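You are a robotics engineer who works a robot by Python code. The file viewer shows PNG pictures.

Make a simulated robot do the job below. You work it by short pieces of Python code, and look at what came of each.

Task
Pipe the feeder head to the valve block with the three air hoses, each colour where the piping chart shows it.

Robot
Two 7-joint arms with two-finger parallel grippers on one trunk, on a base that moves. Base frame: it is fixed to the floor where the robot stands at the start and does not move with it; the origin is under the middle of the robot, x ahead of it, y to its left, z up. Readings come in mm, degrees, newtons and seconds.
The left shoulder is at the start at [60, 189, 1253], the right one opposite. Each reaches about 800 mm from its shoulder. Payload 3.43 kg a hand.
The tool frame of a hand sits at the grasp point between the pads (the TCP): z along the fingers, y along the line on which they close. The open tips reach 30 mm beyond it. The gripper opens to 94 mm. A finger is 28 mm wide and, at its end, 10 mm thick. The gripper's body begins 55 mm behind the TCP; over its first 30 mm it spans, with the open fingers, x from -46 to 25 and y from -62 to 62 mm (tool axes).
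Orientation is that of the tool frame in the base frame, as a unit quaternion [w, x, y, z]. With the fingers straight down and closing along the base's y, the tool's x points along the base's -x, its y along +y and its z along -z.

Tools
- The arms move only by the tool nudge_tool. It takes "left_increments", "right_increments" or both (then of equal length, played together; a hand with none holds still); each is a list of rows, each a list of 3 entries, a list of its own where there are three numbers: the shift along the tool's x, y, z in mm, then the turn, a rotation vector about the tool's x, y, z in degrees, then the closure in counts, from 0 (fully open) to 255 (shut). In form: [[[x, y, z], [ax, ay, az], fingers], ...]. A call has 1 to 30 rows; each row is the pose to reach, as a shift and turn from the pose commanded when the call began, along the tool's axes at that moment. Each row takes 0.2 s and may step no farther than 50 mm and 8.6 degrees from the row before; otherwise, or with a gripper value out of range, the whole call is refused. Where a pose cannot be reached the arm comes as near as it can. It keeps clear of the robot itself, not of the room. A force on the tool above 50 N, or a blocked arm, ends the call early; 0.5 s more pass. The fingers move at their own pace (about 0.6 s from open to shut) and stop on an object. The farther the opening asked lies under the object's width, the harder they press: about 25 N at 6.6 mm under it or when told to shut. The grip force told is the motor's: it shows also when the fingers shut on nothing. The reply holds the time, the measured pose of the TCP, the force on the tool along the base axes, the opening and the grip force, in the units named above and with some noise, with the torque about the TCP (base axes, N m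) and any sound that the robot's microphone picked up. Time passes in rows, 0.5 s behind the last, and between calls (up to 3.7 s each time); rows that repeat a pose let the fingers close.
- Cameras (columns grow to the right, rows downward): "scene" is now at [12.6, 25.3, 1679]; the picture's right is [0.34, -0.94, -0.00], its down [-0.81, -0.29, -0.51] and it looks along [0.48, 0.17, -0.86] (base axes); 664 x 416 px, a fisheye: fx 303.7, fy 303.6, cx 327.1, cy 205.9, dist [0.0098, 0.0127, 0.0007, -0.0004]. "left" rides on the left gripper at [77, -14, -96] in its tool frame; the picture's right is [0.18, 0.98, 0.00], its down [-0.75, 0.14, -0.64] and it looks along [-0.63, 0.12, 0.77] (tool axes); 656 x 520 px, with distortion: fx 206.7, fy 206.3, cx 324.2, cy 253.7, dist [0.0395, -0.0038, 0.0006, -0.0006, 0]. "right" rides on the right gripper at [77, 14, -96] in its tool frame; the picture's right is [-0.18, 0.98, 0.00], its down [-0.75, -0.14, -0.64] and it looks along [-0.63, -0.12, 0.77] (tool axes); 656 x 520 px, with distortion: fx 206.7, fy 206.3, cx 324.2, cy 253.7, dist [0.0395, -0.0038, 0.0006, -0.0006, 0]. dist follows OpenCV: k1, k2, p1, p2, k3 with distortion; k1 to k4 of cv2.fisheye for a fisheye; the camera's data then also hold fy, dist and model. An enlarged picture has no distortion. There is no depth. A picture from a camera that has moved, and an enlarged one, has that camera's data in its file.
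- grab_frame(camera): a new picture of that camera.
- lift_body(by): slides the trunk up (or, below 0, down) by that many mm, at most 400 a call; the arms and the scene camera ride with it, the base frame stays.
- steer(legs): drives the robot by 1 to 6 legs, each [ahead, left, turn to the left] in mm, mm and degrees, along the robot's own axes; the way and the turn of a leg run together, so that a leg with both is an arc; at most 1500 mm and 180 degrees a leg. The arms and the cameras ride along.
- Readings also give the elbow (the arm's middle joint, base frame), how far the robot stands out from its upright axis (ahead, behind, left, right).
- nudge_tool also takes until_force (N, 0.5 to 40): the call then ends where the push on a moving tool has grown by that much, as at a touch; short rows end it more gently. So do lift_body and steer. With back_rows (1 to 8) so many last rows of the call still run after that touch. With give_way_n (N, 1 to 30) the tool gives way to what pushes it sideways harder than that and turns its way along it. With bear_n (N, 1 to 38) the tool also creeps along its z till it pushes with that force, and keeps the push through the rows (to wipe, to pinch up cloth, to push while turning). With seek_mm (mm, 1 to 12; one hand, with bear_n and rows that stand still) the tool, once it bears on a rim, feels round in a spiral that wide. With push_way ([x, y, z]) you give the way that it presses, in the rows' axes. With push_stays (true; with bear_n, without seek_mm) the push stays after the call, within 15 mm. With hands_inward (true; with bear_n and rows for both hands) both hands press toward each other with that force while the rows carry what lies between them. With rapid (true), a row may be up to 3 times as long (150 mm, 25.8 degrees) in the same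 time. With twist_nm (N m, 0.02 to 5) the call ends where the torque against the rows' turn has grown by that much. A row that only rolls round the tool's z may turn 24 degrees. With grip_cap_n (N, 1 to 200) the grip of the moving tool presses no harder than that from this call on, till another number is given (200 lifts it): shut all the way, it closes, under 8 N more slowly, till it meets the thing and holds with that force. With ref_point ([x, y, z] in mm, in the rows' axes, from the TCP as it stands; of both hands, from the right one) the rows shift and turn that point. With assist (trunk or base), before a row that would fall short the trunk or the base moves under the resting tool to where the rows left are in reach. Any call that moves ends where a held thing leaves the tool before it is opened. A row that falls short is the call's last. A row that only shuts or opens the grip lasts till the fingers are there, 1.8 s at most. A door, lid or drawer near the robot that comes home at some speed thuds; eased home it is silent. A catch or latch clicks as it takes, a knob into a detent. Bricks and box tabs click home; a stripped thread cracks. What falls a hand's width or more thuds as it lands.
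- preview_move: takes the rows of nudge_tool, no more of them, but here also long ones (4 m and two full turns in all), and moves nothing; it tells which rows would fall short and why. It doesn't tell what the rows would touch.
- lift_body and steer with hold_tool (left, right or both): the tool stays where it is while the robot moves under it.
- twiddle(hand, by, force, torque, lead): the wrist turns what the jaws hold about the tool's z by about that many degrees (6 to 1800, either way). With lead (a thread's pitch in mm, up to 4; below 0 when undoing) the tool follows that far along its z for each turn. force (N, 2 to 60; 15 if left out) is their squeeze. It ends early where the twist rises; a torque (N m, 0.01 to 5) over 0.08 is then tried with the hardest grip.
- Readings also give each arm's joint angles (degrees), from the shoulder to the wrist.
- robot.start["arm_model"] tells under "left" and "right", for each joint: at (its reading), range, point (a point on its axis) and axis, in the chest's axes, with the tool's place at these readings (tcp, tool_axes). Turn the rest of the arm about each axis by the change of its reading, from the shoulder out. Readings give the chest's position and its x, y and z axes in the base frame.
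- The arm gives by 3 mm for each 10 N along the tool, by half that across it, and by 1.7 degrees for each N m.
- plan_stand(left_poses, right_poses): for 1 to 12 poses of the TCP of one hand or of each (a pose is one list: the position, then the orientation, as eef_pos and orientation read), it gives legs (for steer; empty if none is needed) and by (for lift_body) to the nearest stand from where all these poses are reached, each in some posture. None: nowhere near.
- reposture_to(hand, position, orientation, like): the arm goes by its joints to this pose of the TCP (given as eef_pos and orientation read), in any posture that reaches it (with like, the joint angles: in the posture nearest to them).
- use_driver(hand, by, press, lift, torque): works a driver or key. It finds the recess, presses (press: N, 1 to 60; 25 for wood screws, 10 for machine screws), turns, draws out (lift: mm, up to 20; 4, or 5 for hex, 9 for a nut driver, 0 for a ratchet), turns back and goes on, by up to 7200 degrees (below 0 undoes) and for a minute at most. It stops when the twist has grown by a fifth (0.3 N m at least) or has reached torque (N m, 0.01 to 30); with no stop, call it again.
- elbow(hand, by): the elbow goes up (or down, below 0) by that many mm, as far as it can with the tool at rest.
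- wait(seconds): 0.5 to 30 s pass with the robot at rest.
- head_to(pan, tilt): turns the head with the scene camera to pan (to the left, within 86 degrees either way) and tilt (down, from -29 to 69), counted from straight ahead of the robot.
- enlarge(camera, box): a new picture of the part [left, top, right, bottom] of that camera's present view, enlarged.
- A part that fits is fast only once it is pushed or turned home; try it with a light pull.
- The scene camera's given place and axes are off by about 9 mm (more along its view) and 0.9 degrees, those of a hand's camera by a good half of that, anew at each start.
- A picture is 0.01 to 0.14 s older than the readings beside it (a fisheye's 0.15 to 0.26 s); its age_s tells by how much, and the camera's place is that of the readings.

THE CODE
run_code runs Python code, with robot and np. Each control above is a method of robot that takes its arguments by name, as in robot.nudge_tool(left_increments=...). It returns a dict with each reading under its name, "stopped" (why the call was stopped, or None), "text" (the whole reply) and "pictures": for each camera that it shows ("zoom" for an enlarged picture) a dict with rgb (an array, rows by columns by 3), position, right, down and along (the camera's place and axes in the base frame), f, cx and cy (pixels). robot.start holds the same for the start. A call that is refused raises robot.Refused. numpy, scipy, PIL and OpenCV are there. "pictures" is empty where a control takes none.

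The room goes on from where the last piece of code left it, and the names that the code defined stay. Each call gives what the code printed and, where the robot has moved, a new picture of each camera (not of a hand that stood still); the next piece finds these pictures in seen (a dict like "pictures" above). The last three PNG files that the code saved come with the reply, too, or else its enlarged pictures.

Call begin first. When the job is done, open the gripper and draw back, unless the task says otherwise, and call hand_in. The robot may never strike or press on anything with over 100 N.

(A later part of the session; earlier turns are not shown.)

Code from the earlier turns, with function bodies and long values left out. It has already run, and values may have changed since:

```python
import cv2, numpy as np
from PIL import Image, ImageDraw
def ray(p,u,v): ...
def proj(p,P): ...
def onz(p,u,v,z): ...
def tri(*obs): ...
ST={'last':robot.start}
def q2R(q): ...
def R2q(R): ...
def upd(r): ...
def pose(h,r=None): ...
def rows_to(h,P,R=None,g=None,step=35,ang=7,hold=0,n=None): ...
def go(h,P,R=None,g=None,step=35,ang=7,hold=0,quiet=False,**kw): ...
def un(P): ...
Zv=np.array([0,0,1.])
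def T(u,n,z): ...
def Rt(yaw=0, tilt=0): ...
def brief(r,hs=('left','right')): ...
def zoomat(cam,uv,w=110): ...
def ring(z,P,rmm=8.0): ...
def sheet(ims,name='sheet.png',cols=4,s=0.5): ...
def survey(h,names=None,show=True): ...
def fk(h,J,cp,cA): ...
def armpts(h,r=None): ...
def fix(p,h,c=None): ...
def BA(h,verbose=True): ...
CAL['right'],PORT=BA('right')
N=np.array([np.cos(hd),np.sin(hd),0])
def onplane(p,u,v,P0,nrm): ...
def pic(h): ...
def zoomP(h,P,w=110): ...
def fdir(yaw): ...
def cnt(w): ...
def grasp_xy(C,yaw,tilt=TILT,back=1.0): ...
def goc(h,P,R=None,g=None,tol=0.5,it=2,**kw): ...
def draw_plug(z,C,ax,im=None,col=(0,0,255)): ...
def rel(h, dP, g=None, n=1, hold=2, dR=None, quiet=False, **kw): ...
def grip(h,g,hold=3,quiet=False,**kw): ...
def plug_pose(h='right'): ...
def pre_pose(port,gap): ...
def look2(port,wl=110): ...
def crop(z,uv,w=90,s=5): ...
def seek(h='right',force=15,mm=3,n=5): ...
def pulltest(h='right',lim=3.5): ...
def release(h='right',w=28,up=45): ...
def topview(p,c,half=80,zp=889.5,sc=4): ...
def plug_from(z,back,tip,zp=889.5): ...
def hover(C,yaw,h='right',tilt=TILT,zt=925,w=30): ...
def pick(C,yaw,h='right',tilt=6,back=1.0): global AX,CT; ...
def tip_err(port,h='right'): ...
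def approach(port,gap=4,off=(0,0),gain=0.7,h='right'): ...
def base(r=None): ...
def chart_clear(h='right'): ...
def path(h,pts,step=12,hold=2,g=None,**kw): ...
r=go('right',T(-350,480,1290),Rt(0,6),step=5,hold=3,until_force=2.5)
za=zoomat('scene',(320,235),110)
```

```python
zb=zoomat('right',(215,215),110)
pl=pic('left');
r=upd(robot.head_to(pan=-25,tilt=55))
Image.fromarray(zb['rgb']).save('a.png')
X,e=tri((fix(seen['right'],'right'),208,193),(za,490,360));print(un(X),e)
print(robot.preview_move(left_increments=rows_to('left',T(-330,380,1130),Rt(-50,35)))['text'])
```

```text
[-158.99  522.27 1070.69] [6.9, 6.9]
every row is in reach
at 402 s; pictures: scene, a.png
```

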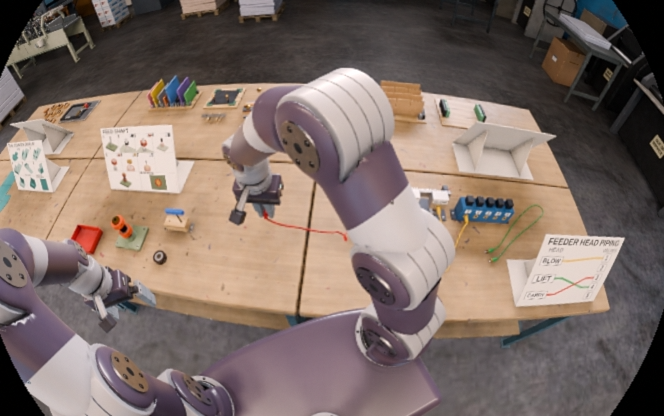

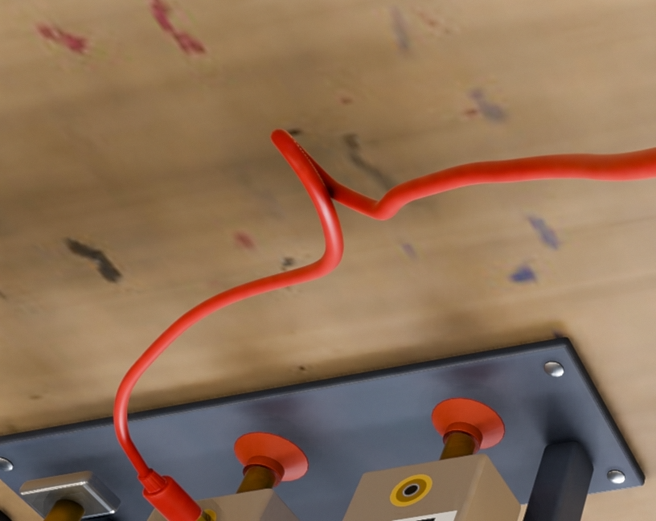

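```python
ims=[]
for k in range(2):
    r=rel('right',T(-12,-9,-2),n=5,hold=4,until_force=2.5)
    ims.append(zoomat('right',(205,220),110)['rgb'])
    if r['stopped']: break
sheet(ims,cols=2,s=1)
```

```text
t 404.0 stopped: None
right unz [-362.65  470.67 1286.1 ] yaw -0.1 tilt 6.2 roll 0.5 F [ 0.2  -0.84  0.1 ] T [ 0.03 -0.04  0.03] w 13.2 g 24.9 J [-22.2, 17.4, 13.7, 105.7, -7.4, 39.3, 57.9]
  | right joints allow a turn about the tool's z of: [110.0, -230.0]
t 406.0 stopped: None
right unz [-374.49  461.61 1285.8 ] yaw -0.2 tilt 6.2 roll 0.3 F [ 1.03 -0.49 -0.4 ] T [ 0.06 -0.01  0.01] w 13.2 g 25.0 J [-24.3, 18.4, 13.6, 104.6, -7.6, 39.7, 60.2]
  | right joints allow a turn about the tool's z of: [110.0, -230.0]
at 406 s; pictures: scene, right, sheet.png
```

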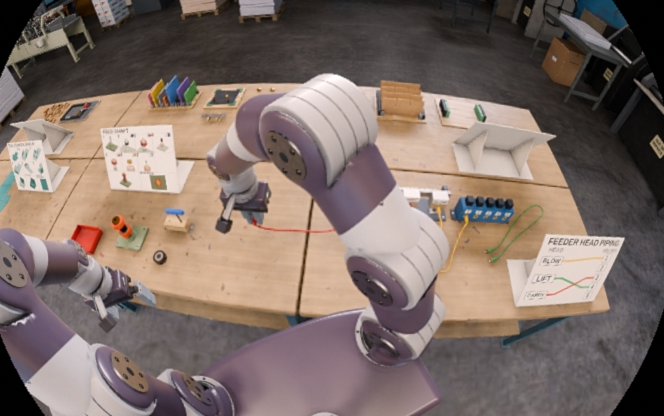

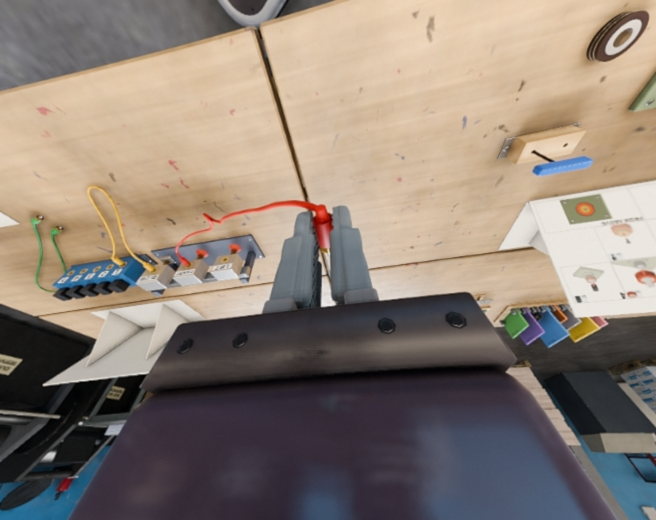

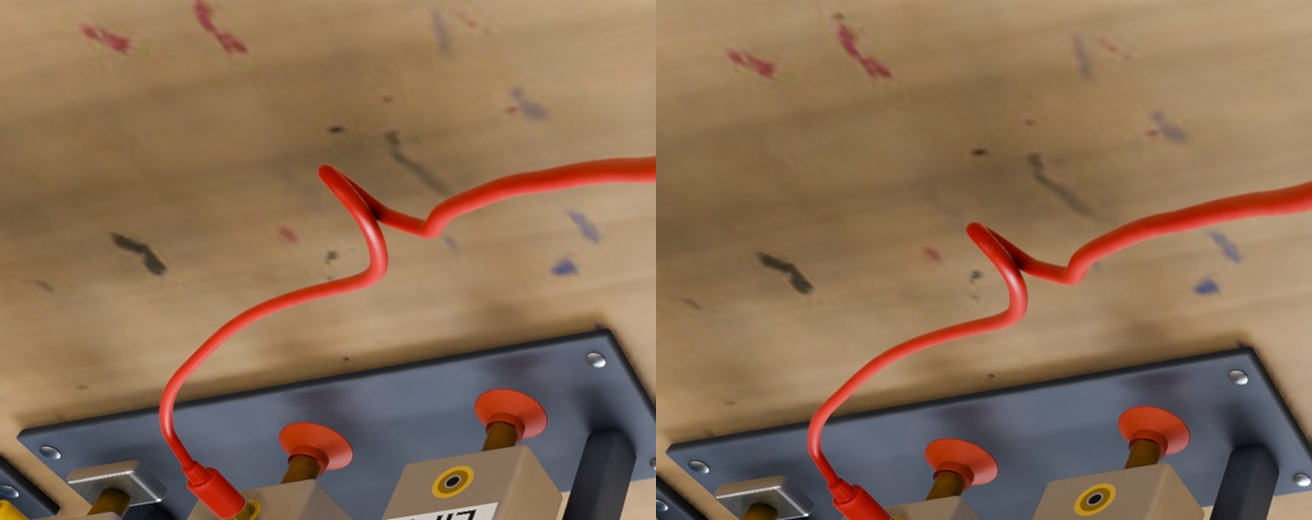

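```python
brief(ST['last'],('left',))
rows=rows_to('left',T(-480,330,1100),Rt(-50,35));print(robot.preview_move(left_increments=rows)['text'])
r=go('left',T(-560,280,1100),Rt(-20,20),quiet=True)
r=go('left',T(-480,330,1080),Rt(-45,40),hold=2)
z=zoomP('left',T(-100,600,1020),170);Image.fromarray(z['rgb'][::-1,::-1]).save('a.png')
```

```text
t 406.0 stopped: None
left unz [-619.55  203.71 1280.9 ] yaw 30.3 tilt 0.2 roll 0.0 F [-0.21 -1.01 -0.3 ] T [-0.01 -0.   -0.02] w 94.0 g 0.0 J [22.6, 5.8, 13.9, 126.5, -0.2, 33.7, -22.2]
  | right joints allow a turn about the tool's z of: [110.0, -230.0]
every row is in reach
t 410.9 stopped: None
left unz [-478.82  331.96 1079.7 ] yaw -45.0 tilt 40.0 roll -0.1 F [-1.22  0.27  0.4 ] T [ 0.    0.   -0.01] w 94.0 g 0.0 J [10.8, 11.8, 86.5, 70.2, 80.4, 40.6, -162.1]
  | left joints allow a turn about the tool's z of: [10.0, -360.0]
at 411 s; pictures: scene, left, a.png
```

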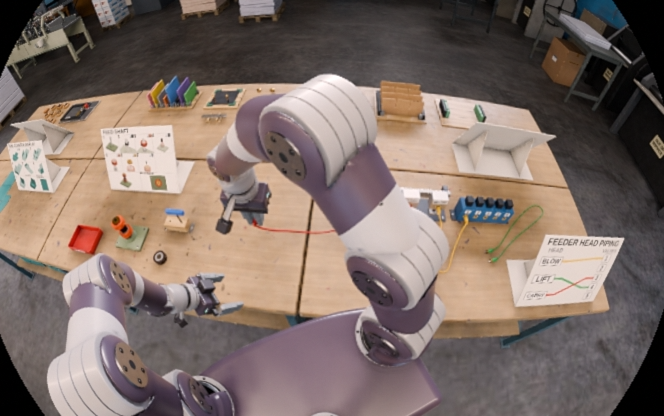

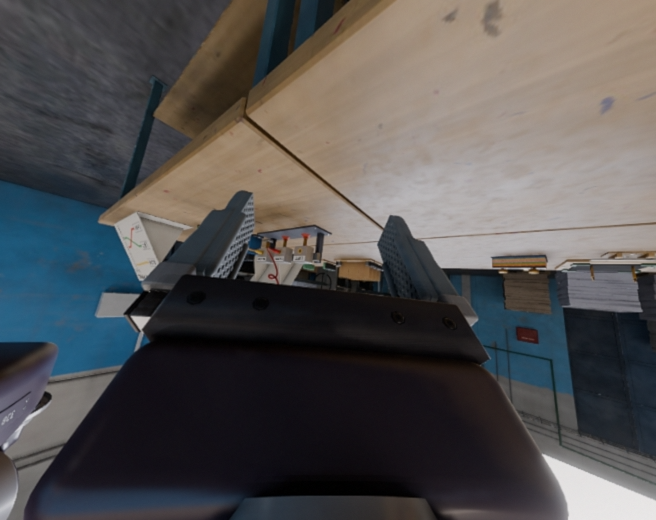

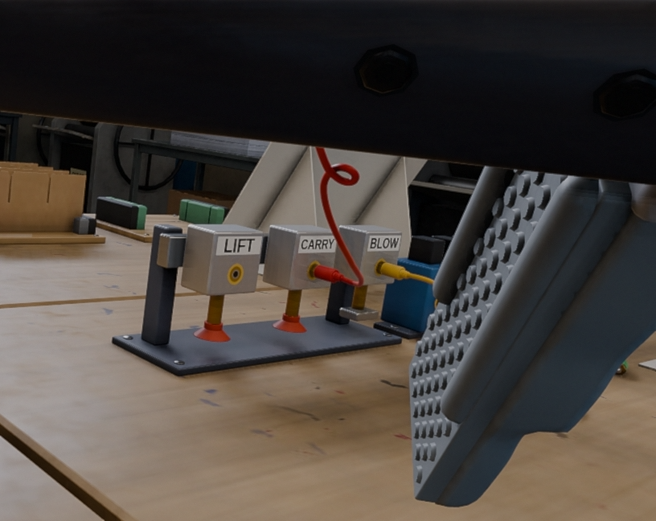

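```python
r=go('left',T(-470,340,1130),Rt(-45,48),hold=1,quiet=True)
ims=[]
for k in range(4):
    r=rel('right',T(-11,-9,2),n=5,hold=4,until_force=2.5)
    ims.append(zoomP('left',T(-130,590,1060),110)['rgb'][::-1,::-1])
    if r['stopped'] or np.linalg.norm(r['right_force'])>2: break
sheet(ims,cols=2,s=0.8)
```

```text
t 413.9 stopped: None
right unz [-384.76  452.52 1288.2 ] yaw -0.2 tilt 6.2 roll 0.3 F [ 0.67  0.61 -0.3 ] T [-0.02 -0.01 -0.01] w 13.2 g 24.9 J [-26.5, 19.0, 13.6, 103.6, -7.8, 40.3, 62.5]
  | right joints allow a turn about the tool's z of: [110.0, -230.0]
t 415.9 stopped: None
right unz [-396.63  444.94 1288.5 ] yaw -0.2 tilt 6.4 roll 0.3 F [ 0.84  1.12 -0.5 ] T [ 0.02 -0.04  0.02] w 13.2 g 24.9 J [-28.6, 19.5, 13.3, 102.7, -7.9, 41.2, 64.6]
  | right joints allow a turn about the tool's z of: [100.0, -230.0]
t 417.9 stopped: None
right unz [-406.79  435.22 1291.3 ] yaw -0.2 tilt 6.4 roll 0.3 F [ 1.64  0.82 -1.  ] T [ 0.04 -0.03  0.01] w 13.2 g 24.4 J [-30.5, 20.2, 12.9, 101.4, -8.0, 42.3, 66.4]
  | right joints allow a turn about the tool's z of: [100.0, -240.0]
at 418 s; pictures: scene, right, left, sheet.png
```

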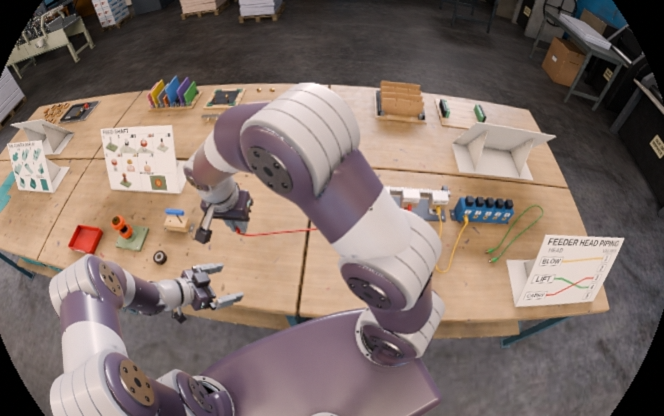

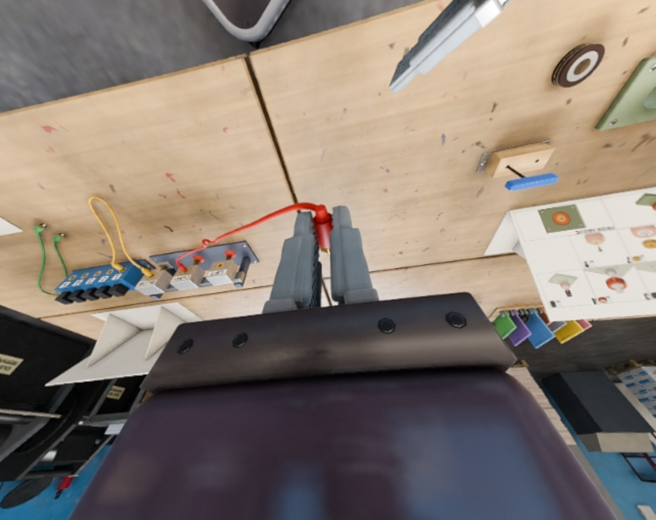

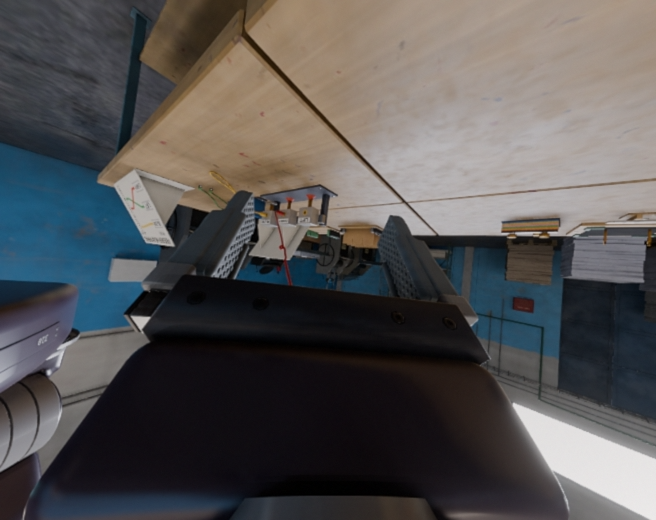

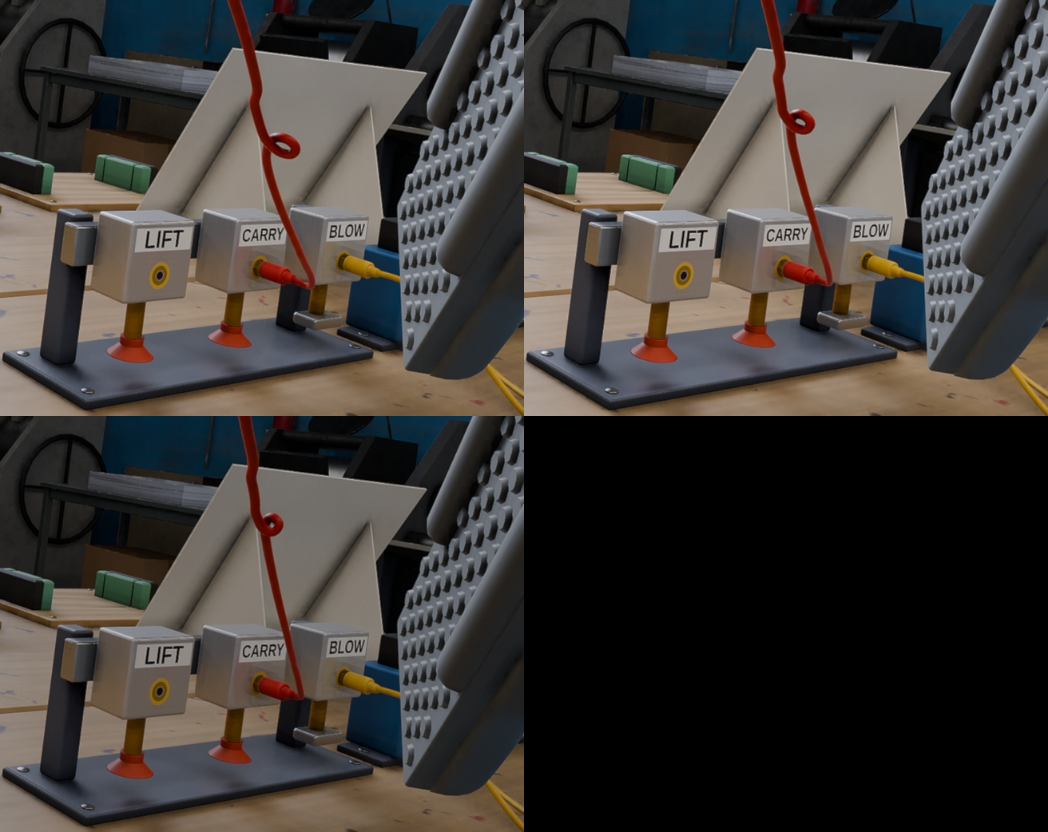

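```python
r=go('right',T(-230,520,1220),Rt(0,6),step=10,hold=4)
z=zoomP('left',T(-100,580,1000),150);Image.fromarray(z['rgb'][::-1,::-1]).save('a.png')
p=pic('right');z=zoomat('right',(240,170),150);Image.fromarray(z['rgb'][::-1,::-1]).save('b.png')
```

```text
t 423.0 stopped: None
right unz [-229.37  520.63 1220.2 ] yaw -0.1 tilt 5.9 roll -0.1 F [-0.49 -0.11 -1.3 ] T [ 0.01 -0.05  0.02] w 13.2 g 25.0 J [-0.5, 16.1, 22.7, 115.4, -9.0, 20.8, 39.0]
  | right joints allow a turn about the tool's z of: [130.0, -210.0]
at 423 s; pictures: scene, right, a.png, b.png
```

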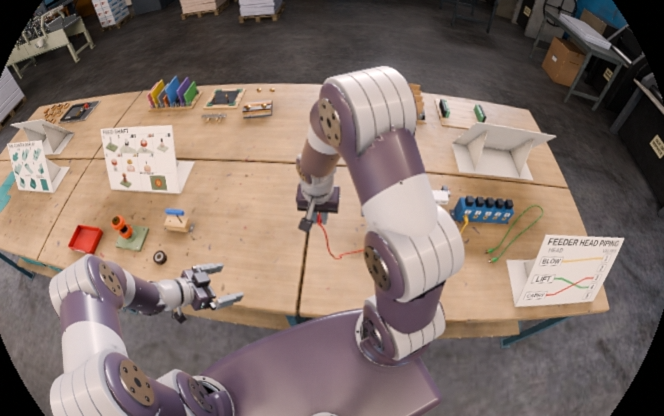

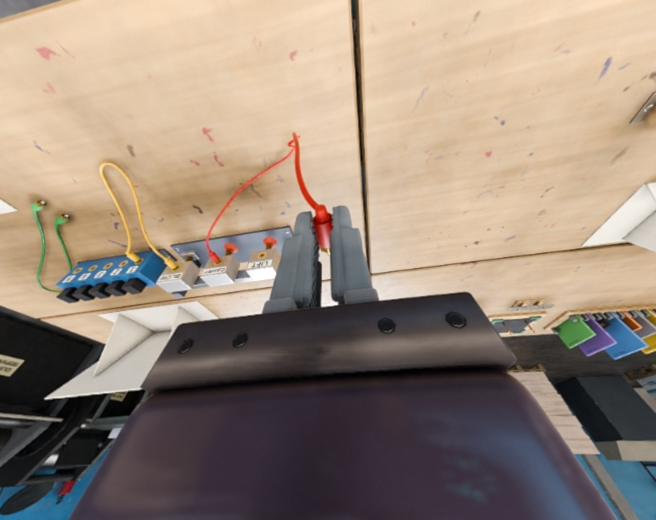

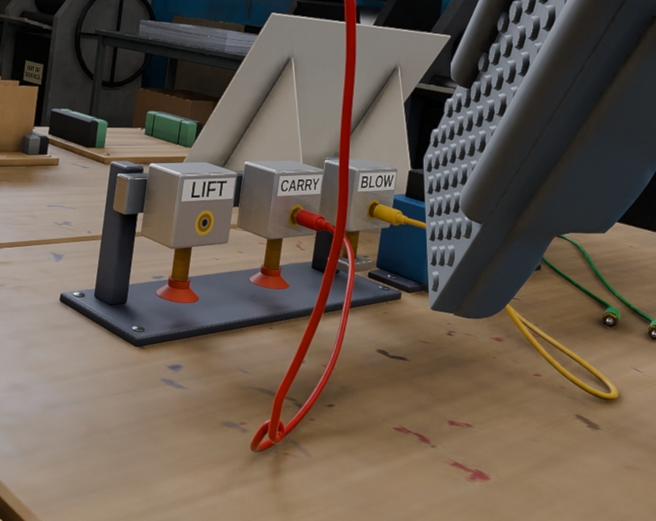

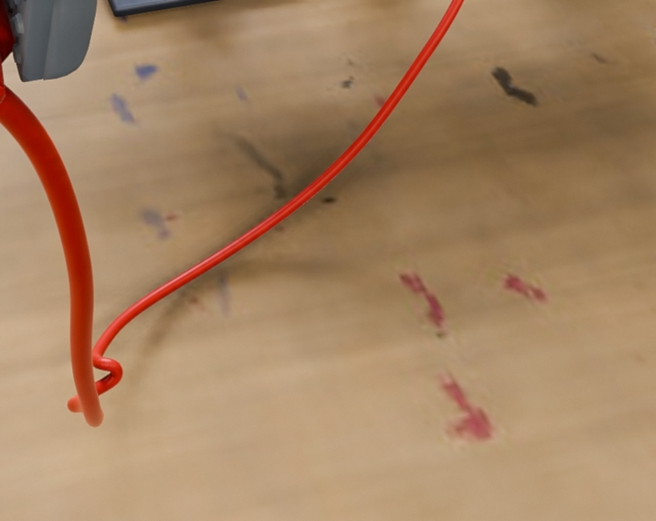

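```python
z=zoomat('right',(292,146),60);a0=z['rgb'][::-1,::-1]
z=zoomat('left',proj(pic('left'),T(-170,510,895)),70);a1=z['rgb'][::-1,::-1]
r=go('right',T(-40,500,1170),Rt(0,6),step=10,hold=4)
z=zoomP('right',T(-120,520,895),130);a2=z['rgb'][::-1,::-1]
z=zoomP('left',T(-120,520,900),110);a3=z['rgb'][::-1,::-1]
sheet([a0,a1,a2,a3],cols=2,s=0.9)
```

```text
t 428.6 stopped: None
right unz [ -40.82  498.64 1169.1 ] yaw -0.1 tilt 5.9 roll -0.1 F [-0.7  -0.19  0.  ] T [-0.04  0.    0.03] w 13.2 g 24.6 J [35.8, 14.2, 32.5, 124.1, 9.7, 3.2, -15.3]
  | right joints allow a turn about the tool's z of: [340.0, -160.0]
at 429 s; pictures: scene, right, sheet.png
```

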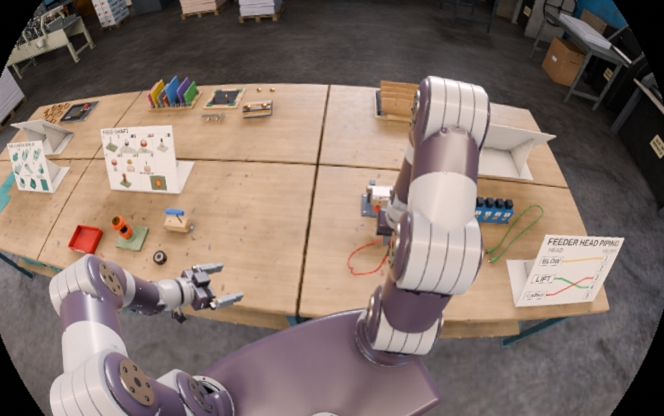

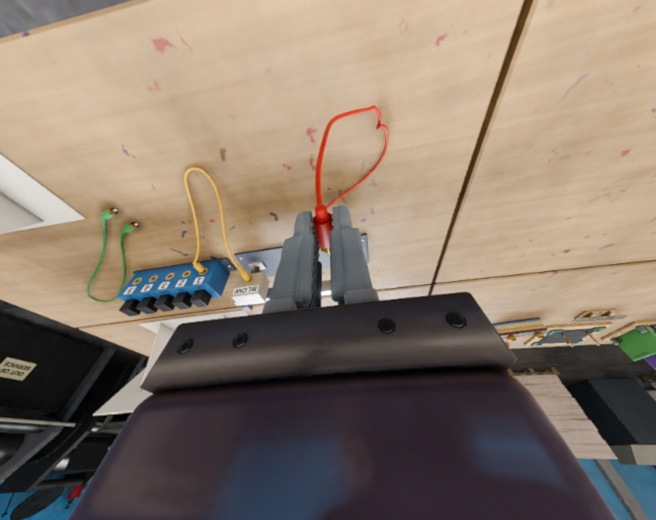

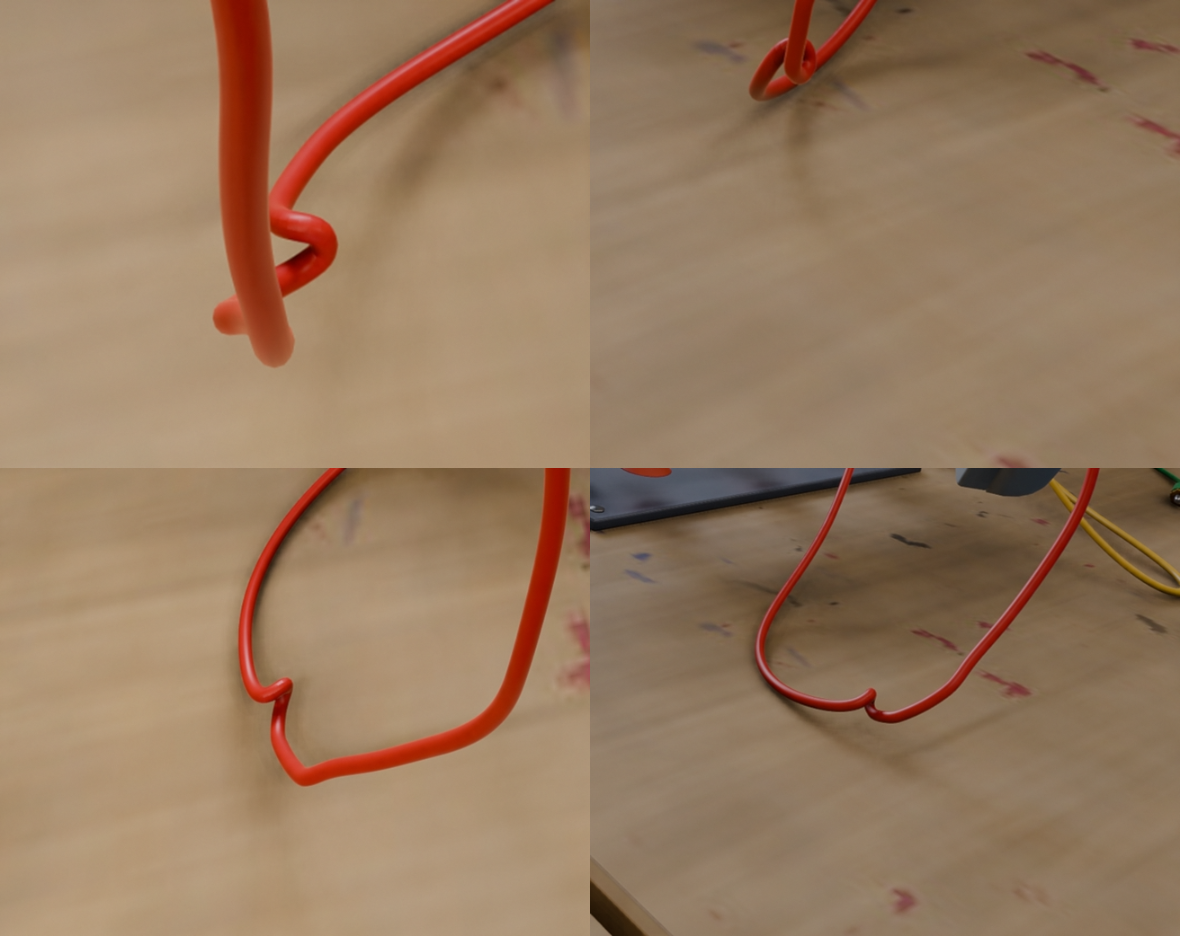

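```python
r=go('right',T(-400,500,1270),Rt(0,6),step=14,hold=3,until_force=4)
ims=[]
for k in range(8):
    r=rel('right',T(-9,-3,4),n=4,hold=5,until_force=3,quiet=True)
    F=un(np.array(r['right_force']));print(un(pose('right')[0]),F,r['right_gripper_width'],r['stopped'])
    ims.append(zoomP('left',T(-140,610,1080),110)['rgb'][::-1,::-1])
    if r['stopped'] or np.linalg.norm(F)>3.8: break
sheet(ims,cols=4,s=0.55)
```

```text
t 444.6 stopped: None
right unz [-399.35  498.41 1272.8 ] yaw 0.3 tilt 6.0 roll 0.1 F [-0.09 -0.72 -0.1 ] T [ 0.02 -0.01  0.01] w 13.2 g 25.5 J [-22.3, 26.2, 14.7, 93.4, -7.1, 42.1, 57.1]
  | right joints allow a turn about the tool's z of: [110.0, -230.0]
[-408.32  496.01 1276.9 ] [ 0.06  0.22 -0.1 ] 13.2 None
[-415.92  493.2  1278.9 ] [ 0.91 -0.79 -0.3 ] 13.2 None
[-427.02  489.72 1284.2 ] [0.07 0.08 0.6 ] 13.2 None
[-435.62  487.13 1288.3 ] [ 0.68  0.47 -1.2 ] 13.2 None
[-444.68  483.87 1292.1 ] [ 1.01 -0.21 -0.9 ] 13.2 None
[-452.84  481.95 1295.8 ] [ 2.58  0.54 -1.5 ] 13.2 None
[-459.56  479.7  1297.7 ] [ 4.18  1.   -2.5 ] 13.2 stopped in row 5 (right hand): the force on the tool changed by as much as was asked; the commanded pose now lies on the row's line, as far along as the tool got
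at 458 s; pictures: scene, right, sheet.png
```

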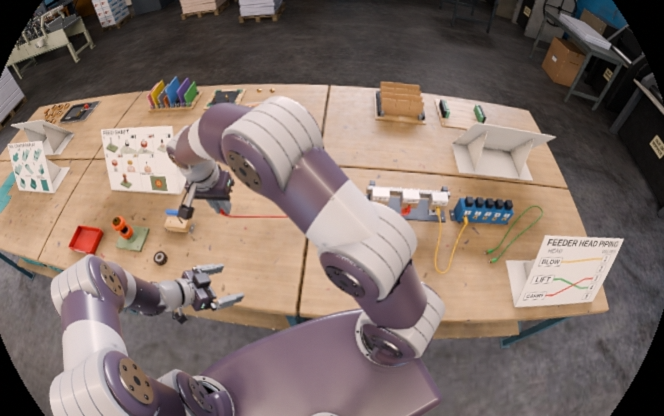

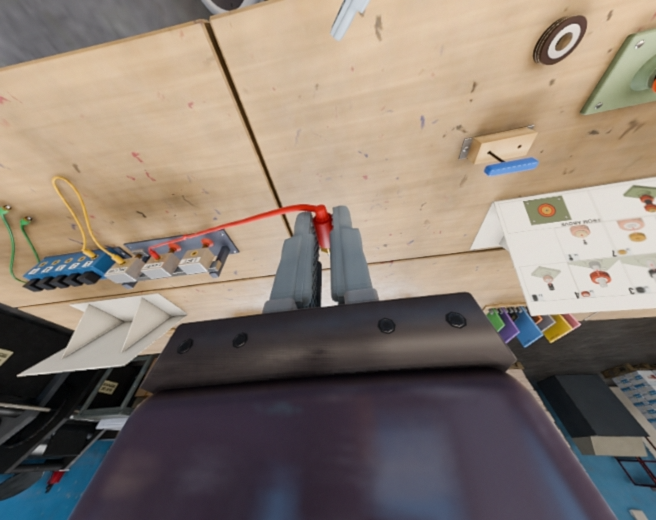

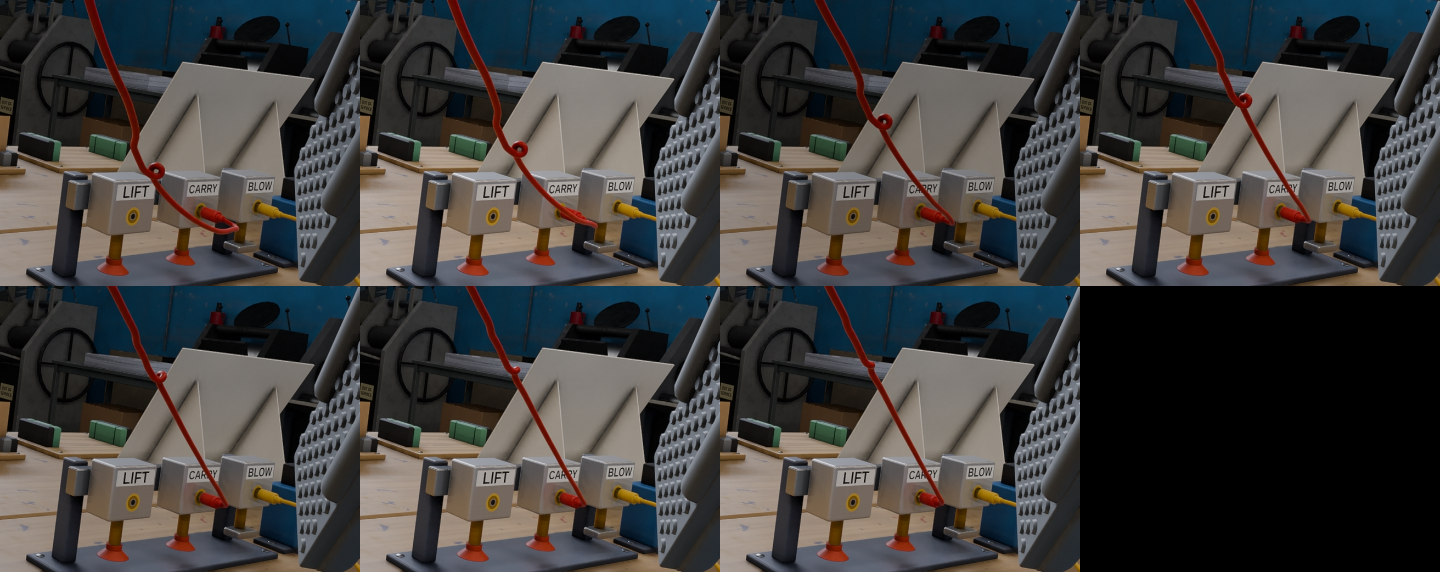

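```python
r=go('right',T(-120,500,1200),Rt(0,6),step=14,hold=1)
z=zoomP('left',T(-100,560,930),130);Image.fromarray(z['rgb'][::-1,::-1]).save('a.png')
r=go('left',T(-560,270,1200),Rt(0,15),quiet=True)
r=go('left',T(-560,230,1250),Rt(30,0),quiet=True)
r=upd(robot.steer(legs=[[0,0,-30]],hold_tool='right'));print(base(),r['stopped']);brief(r)
r=upd(robot.head_to(pan=0,tilt=55))
```

```text
t 464.3 stopped: None
right unz [-121.89  499.37 1199.9 ] yaw -0.2 tilt 6.0 roll 0.3 F [-0.76 -0.27 -0.1 ] T [-0.01 -0.02 -0.04] w 13.2 g 25.3 J [18.3, 10.6, 29.8, 124.7, -5.7, 9.1, 17.5]
  | right joints allow a turn about the tool's z of: [150.0, -210.0]
(np.float64(-200.78416824198877), np.float64(72.72618361616915), 0.5399999999999991) None
t 472.4 stopped: None
left unz [-436.69  384.77 1252.1 ] yaw 0.6 tilt -0.7 roll -0.1 F [-0.06  0.85  0.2 ] T [-0.01 -0.   -0.02] w 94.0 g 0.1 J [10.1, 23.1, -10.4, 146.8, 0.1, 21.0, -10.0]
right unz [-125.21  499.2  1199.5 ] yaw 0.1 tilt 6.0 roll 0.3 F [ 0.06  0.22 -0.5 ] T [ 0.01 -0.01  0.03] w 13.2 g 25.0 J [-17.7, 23.2, 26.2, 103.8, -4.4, 21.2, 22.3]
at 474 s; pictures: scene, right, left, a.png
```

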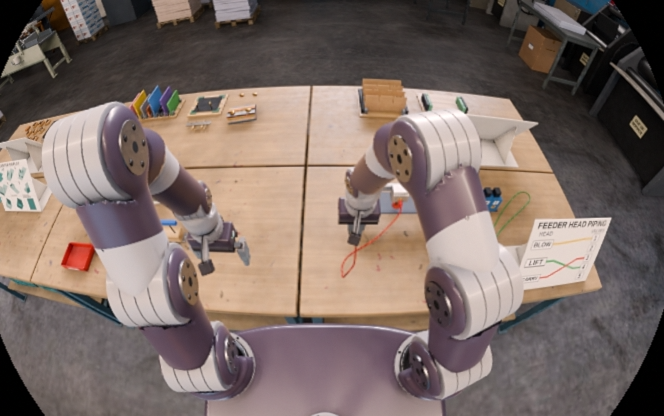

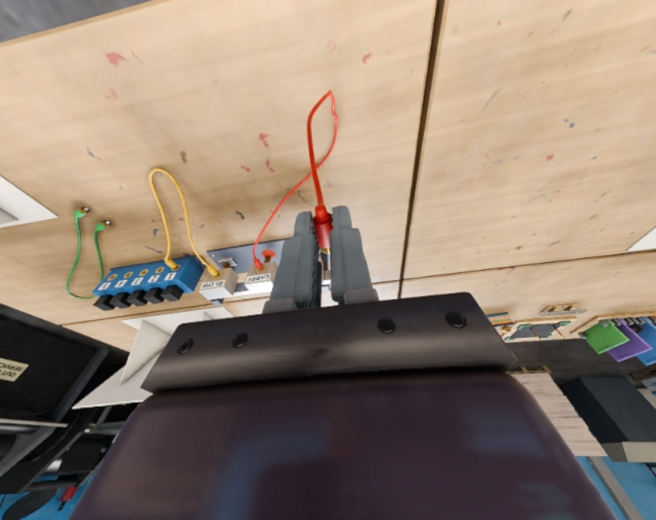

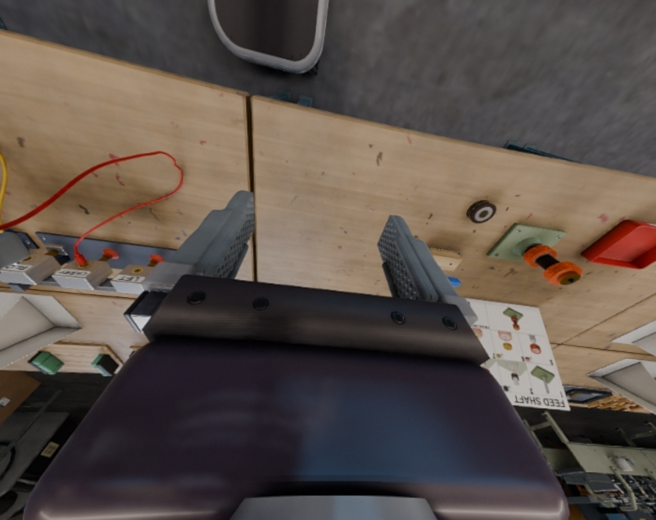

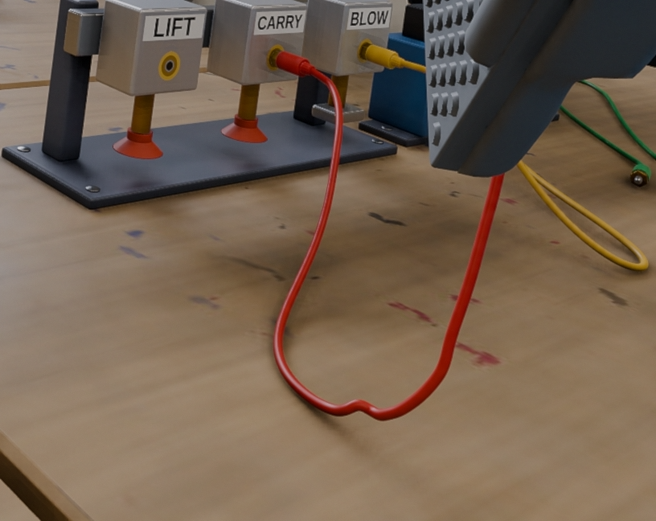

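```python
r=go('left',T(-420,430,1240),Rt(0,0),quiet=True)
r=upd(robot.steer(legs=[[28,-340,0]]));print(base(),r['stopped'])
r=go('right',T(340,520,1190),Rt(0,6),step=14,hold=0,quiet=True)
r=upd(robot.lift_body(by=-115))
P,R=pre_pose('3',25)
print(robot.preview_move(right_increments=rows_to('right',P+37*N,Rt(0,3)))['text'])
r=go('right',T(385,620,1010),R,step=10,hold=1);chart_clear()
```

```text
(np.float64(140.30830865231007), np.float64(110.07283281140758), 0.740000000000002) None
every row is in reach
t 484.0 stopped: None
right unz [ 386.07  618.96 1009.2 ] yaw -0.2 tilt 6.0 roll -0.0 F [0.19 0.37 0.3 ] T [-0.04  0.    0.01] w 13.2 g 24.9 J [8.6, 44.3, 23.5, 83.5, 2.2, 22.6, -9.7]
  | right joints allow a turn about the tool's z of: [180.0, -160.0]
centre-line distance to chart by link [392, 409, 338, 263, 129, 110, 110] cam 112
at 484 s; pictures: scene, right, left
```

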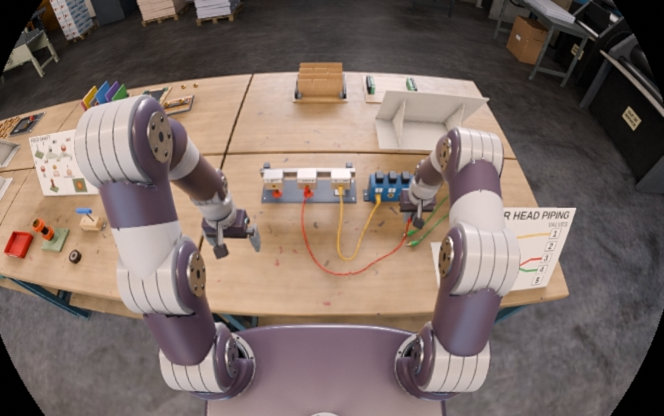

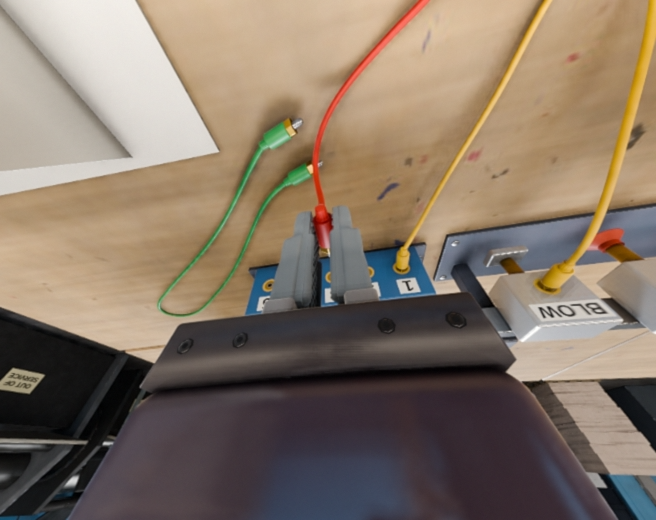

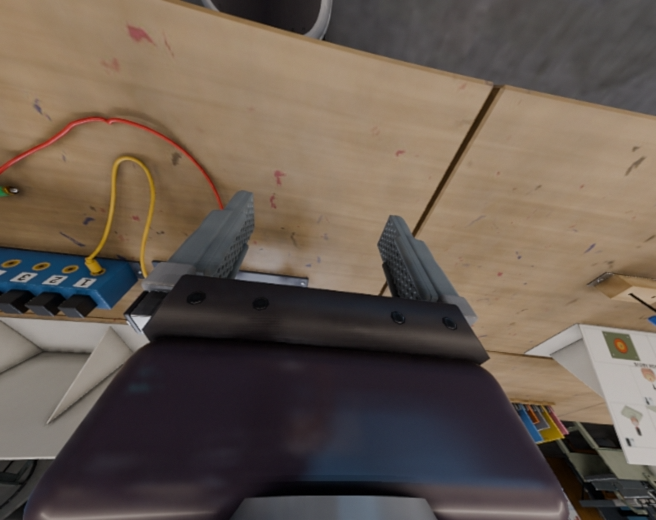

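```python
r=go('right',P,R,step=10,hold=2);chart_clear()
r=go('left',T(80,600,1090),Rt(-50,20),quiet=True)
r=go('left',T(215,655,1030),Rt(-68,25),hold=4)
zl,zr=look2('3');Image.fromarray(crop(zl,proj(zl,PORT['3']-25*N),200,3)).save('c.png')
```

```text
t 486.9 stopped: None
right unz [398.94 698.77 947.6 ] yaw -0.2 tilt 6.0 roll -0.0 F [ 1.06  0.   -1.  ] T [-0.02 -0.01 -0.01] w 13.2 g 24.6 J [8.9, 69.1, 13.5, 56.9, 1.5, 34.4, -9.2]
  | right joints allow a turn about the tool's z of: [180.0, -160.0]
centre-line distance to chart by link [392, 346, 238, 182, 134, 147, 164] cam 144
t 491.4 stopped: None
left unz [ 214.05  654.8  1029.7 ] yaw -68.0 tilt 25.1 roll -0.1 F [-0.04  0.56  0.  ] T [ 0.   -0.01 -0.01] w 94.0 g 0.1 J [-22.7, 66.9, -9.3, 84.7, 44.1, 26.1, -84.0]
  | left joints allow a turn about the tool's z of: [90.0, -250.0]
tip-port [  0.13 -24.62  -0.4 ] ax [0. 1. 0.]
at 491 s; pictures: scene, right, left, o.png, c.png
```

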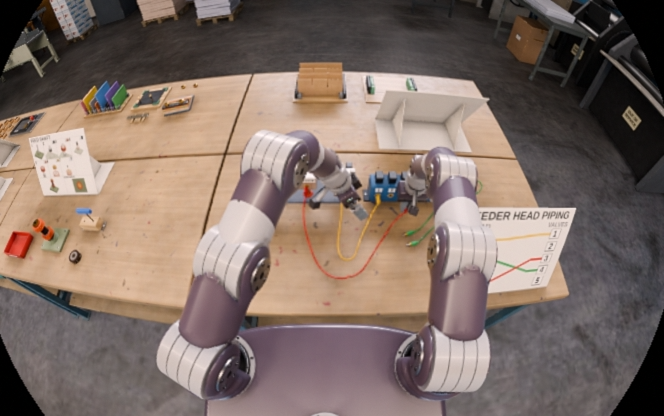

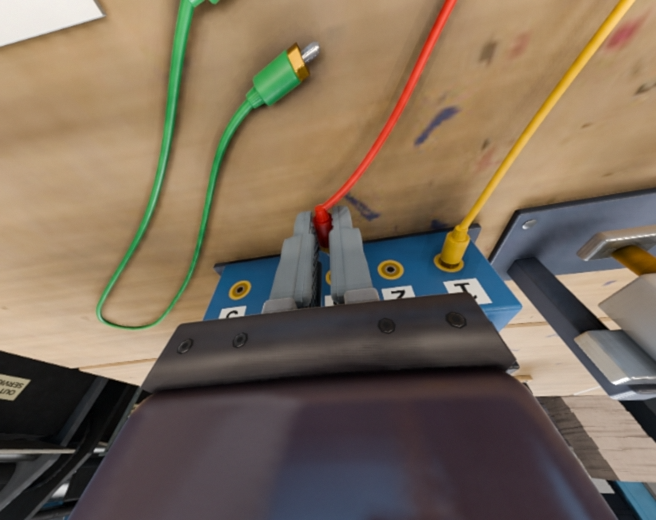

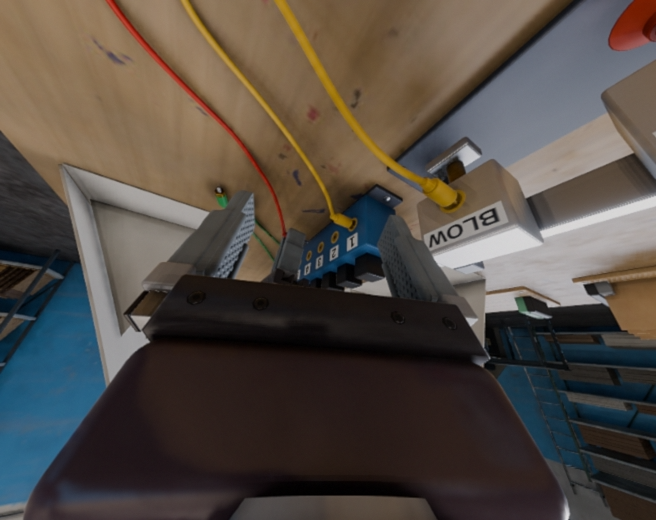

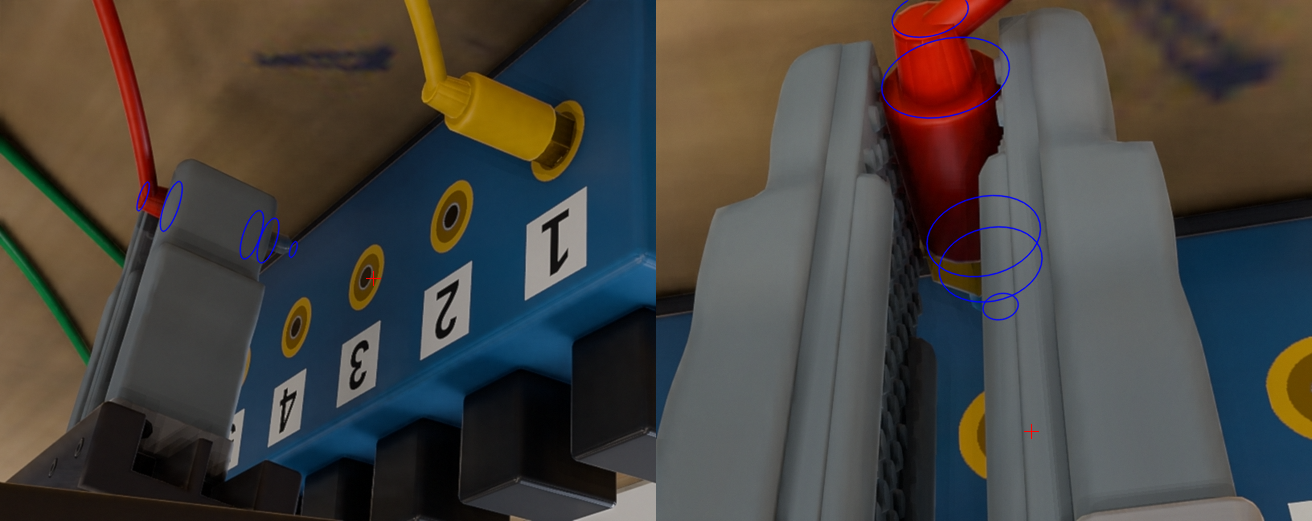

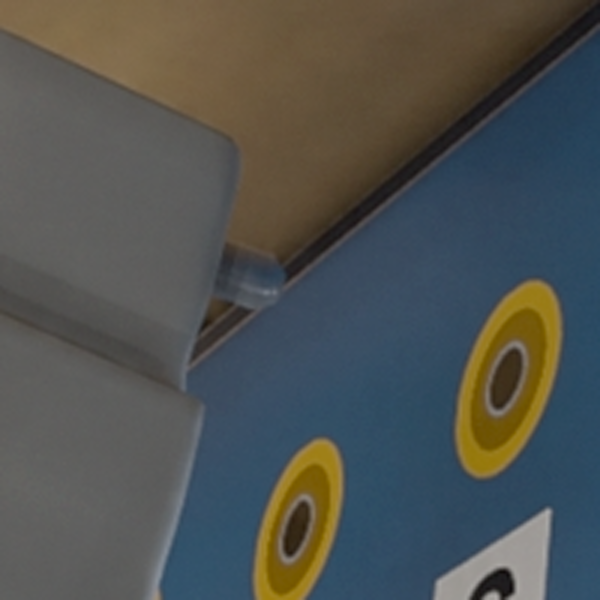

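```python
r=approach('3',off=(0,0.3))
zl,zr=look2('3');Image.fromarray(crop(zl,proj(zl,PORT['3']-5*N),110)).save('c.png')
```

```text
t 493.2 stopped: None
right unz [399.79 721.86 947.9 ] yaw -0.2 tilt 6.0 roll 0.1 F [ 0.14  0.01 -0.1 ] T [ 0.   -0.01 -0.01] w 13.2 g 25.4 J [8.7, 74.7, 9.5, 49.8, 1.3, 39.9, -8.8]
  | right joints allow a turn about the tool's z of: [180.0, -160.0]
tip-port [ 0.23 -2.07 -0.3 ] ax [0. 1. 0.]
at 493 s; pictures: scene, right, o.png, c.png
```

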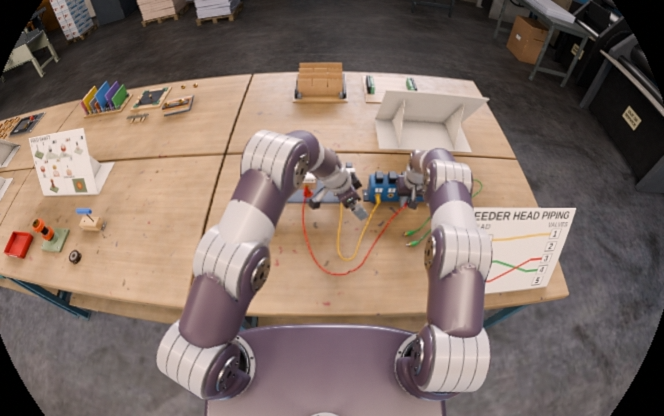

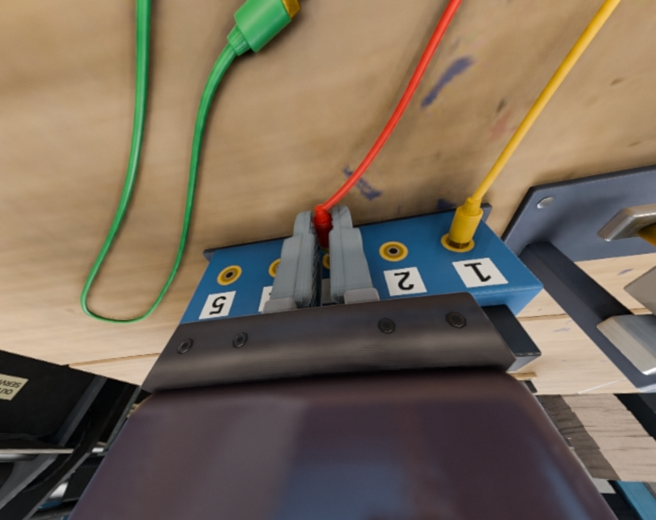

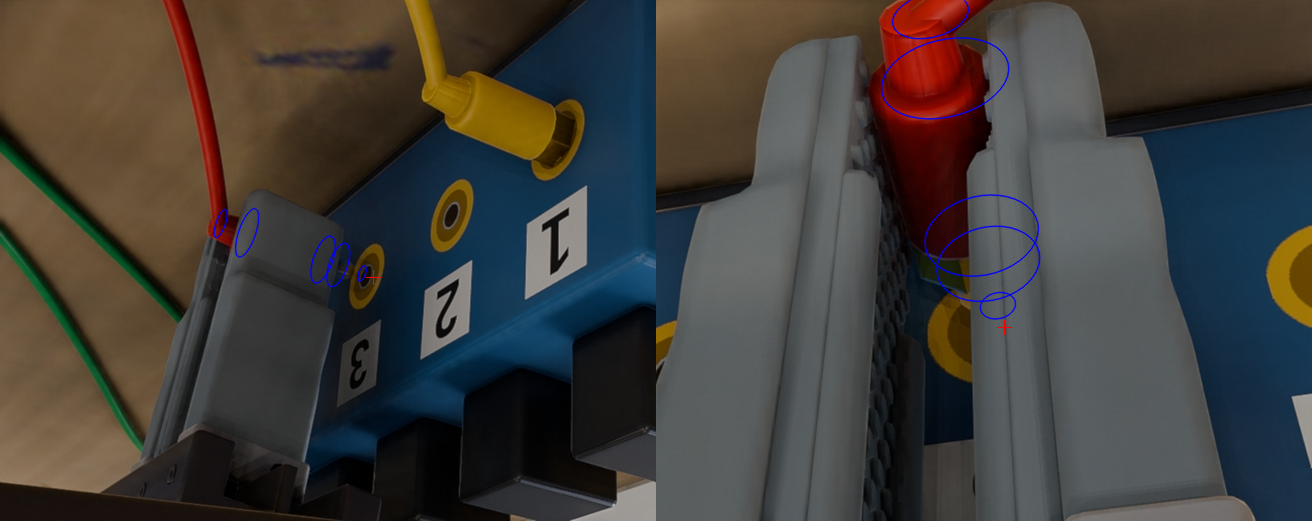

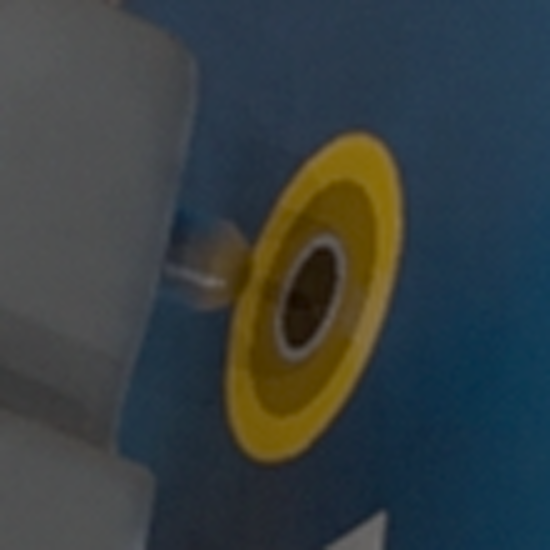

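```python
r=rel('right',8*N+0.5*Zv,n=10,hold=0,until_force=4)
r=seek()
snap='snap' in r['text']
zl,zr=look2('3')
if snap: pulltest()
```

```text
t 495.4 stopped: stopped in row 8 (right hand): the force on the tool changed by as much as was asked; the commanded pose now lies on the row's line, as far along as the tool got
right unz [398.07 725.07 949.7 ] yaw -0.2 tilt 6.0 roll 0.1 F [-2.4  -1.09  0.2 ] T [0.02 0.08 0.05] w 13.2 g 25.4 J [8.5, 76.1, 8.4, 48.0, 1.4, 41.3, -8.7]
  | right joints allow a turn about the tool's z of: [180.0, -160.0]
  | stopped in row 8 (right hand): the force on the tool changed by as much as was asked; the commanded pose now lies on the row's line, as far along as the tool got
t 499.0 stopped: stopped in row 5 (right hand): it sank and bears again, or is held from two sides; the commanded pose is now the measured one
right unz [399.25 735.44 951.2 ] yaw -1.0 tilt 2.3 roll -1.0 F [-0.88 -3.61  2.2 ] T [-0.02  0.01 -0.01] w 13.2 g 25.6 J [7.7, 84.6, 2.1, 38.0, -0.9, 52.7, -5.5]
  | right joints allow a turn about the tool's z of: [170.0, -160.0]
  | the right tool went since the first touch: [5.5, 6.0, 1.5]
  | heard: snap
  | stopped in row 5 (right hand): it sank and bears again, or is held from two sides; the commanded pose is now the measured one
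tip-port [0.55 9.92 1.15] ax [ 0.02  1.   -0.06]
0 [0. 0. 0.] [-0.59 -1.74  1.5 ] []
1 [-0.13 -0.15 -0.1 ] [2.44 0.53 0.6 ] []
2 [-0.06 -0.22 -0.2 ] [1.6  2.45 1.4 ] []
3 [-0.06 -0.22 -0.2 ] [0.66 2.74 1.3 ] []
4 [-0.12 -0.29 -0.2 ] [2.33 5.13 0.6 ] []
at 504 s; pictures: scene, right, o.png
```

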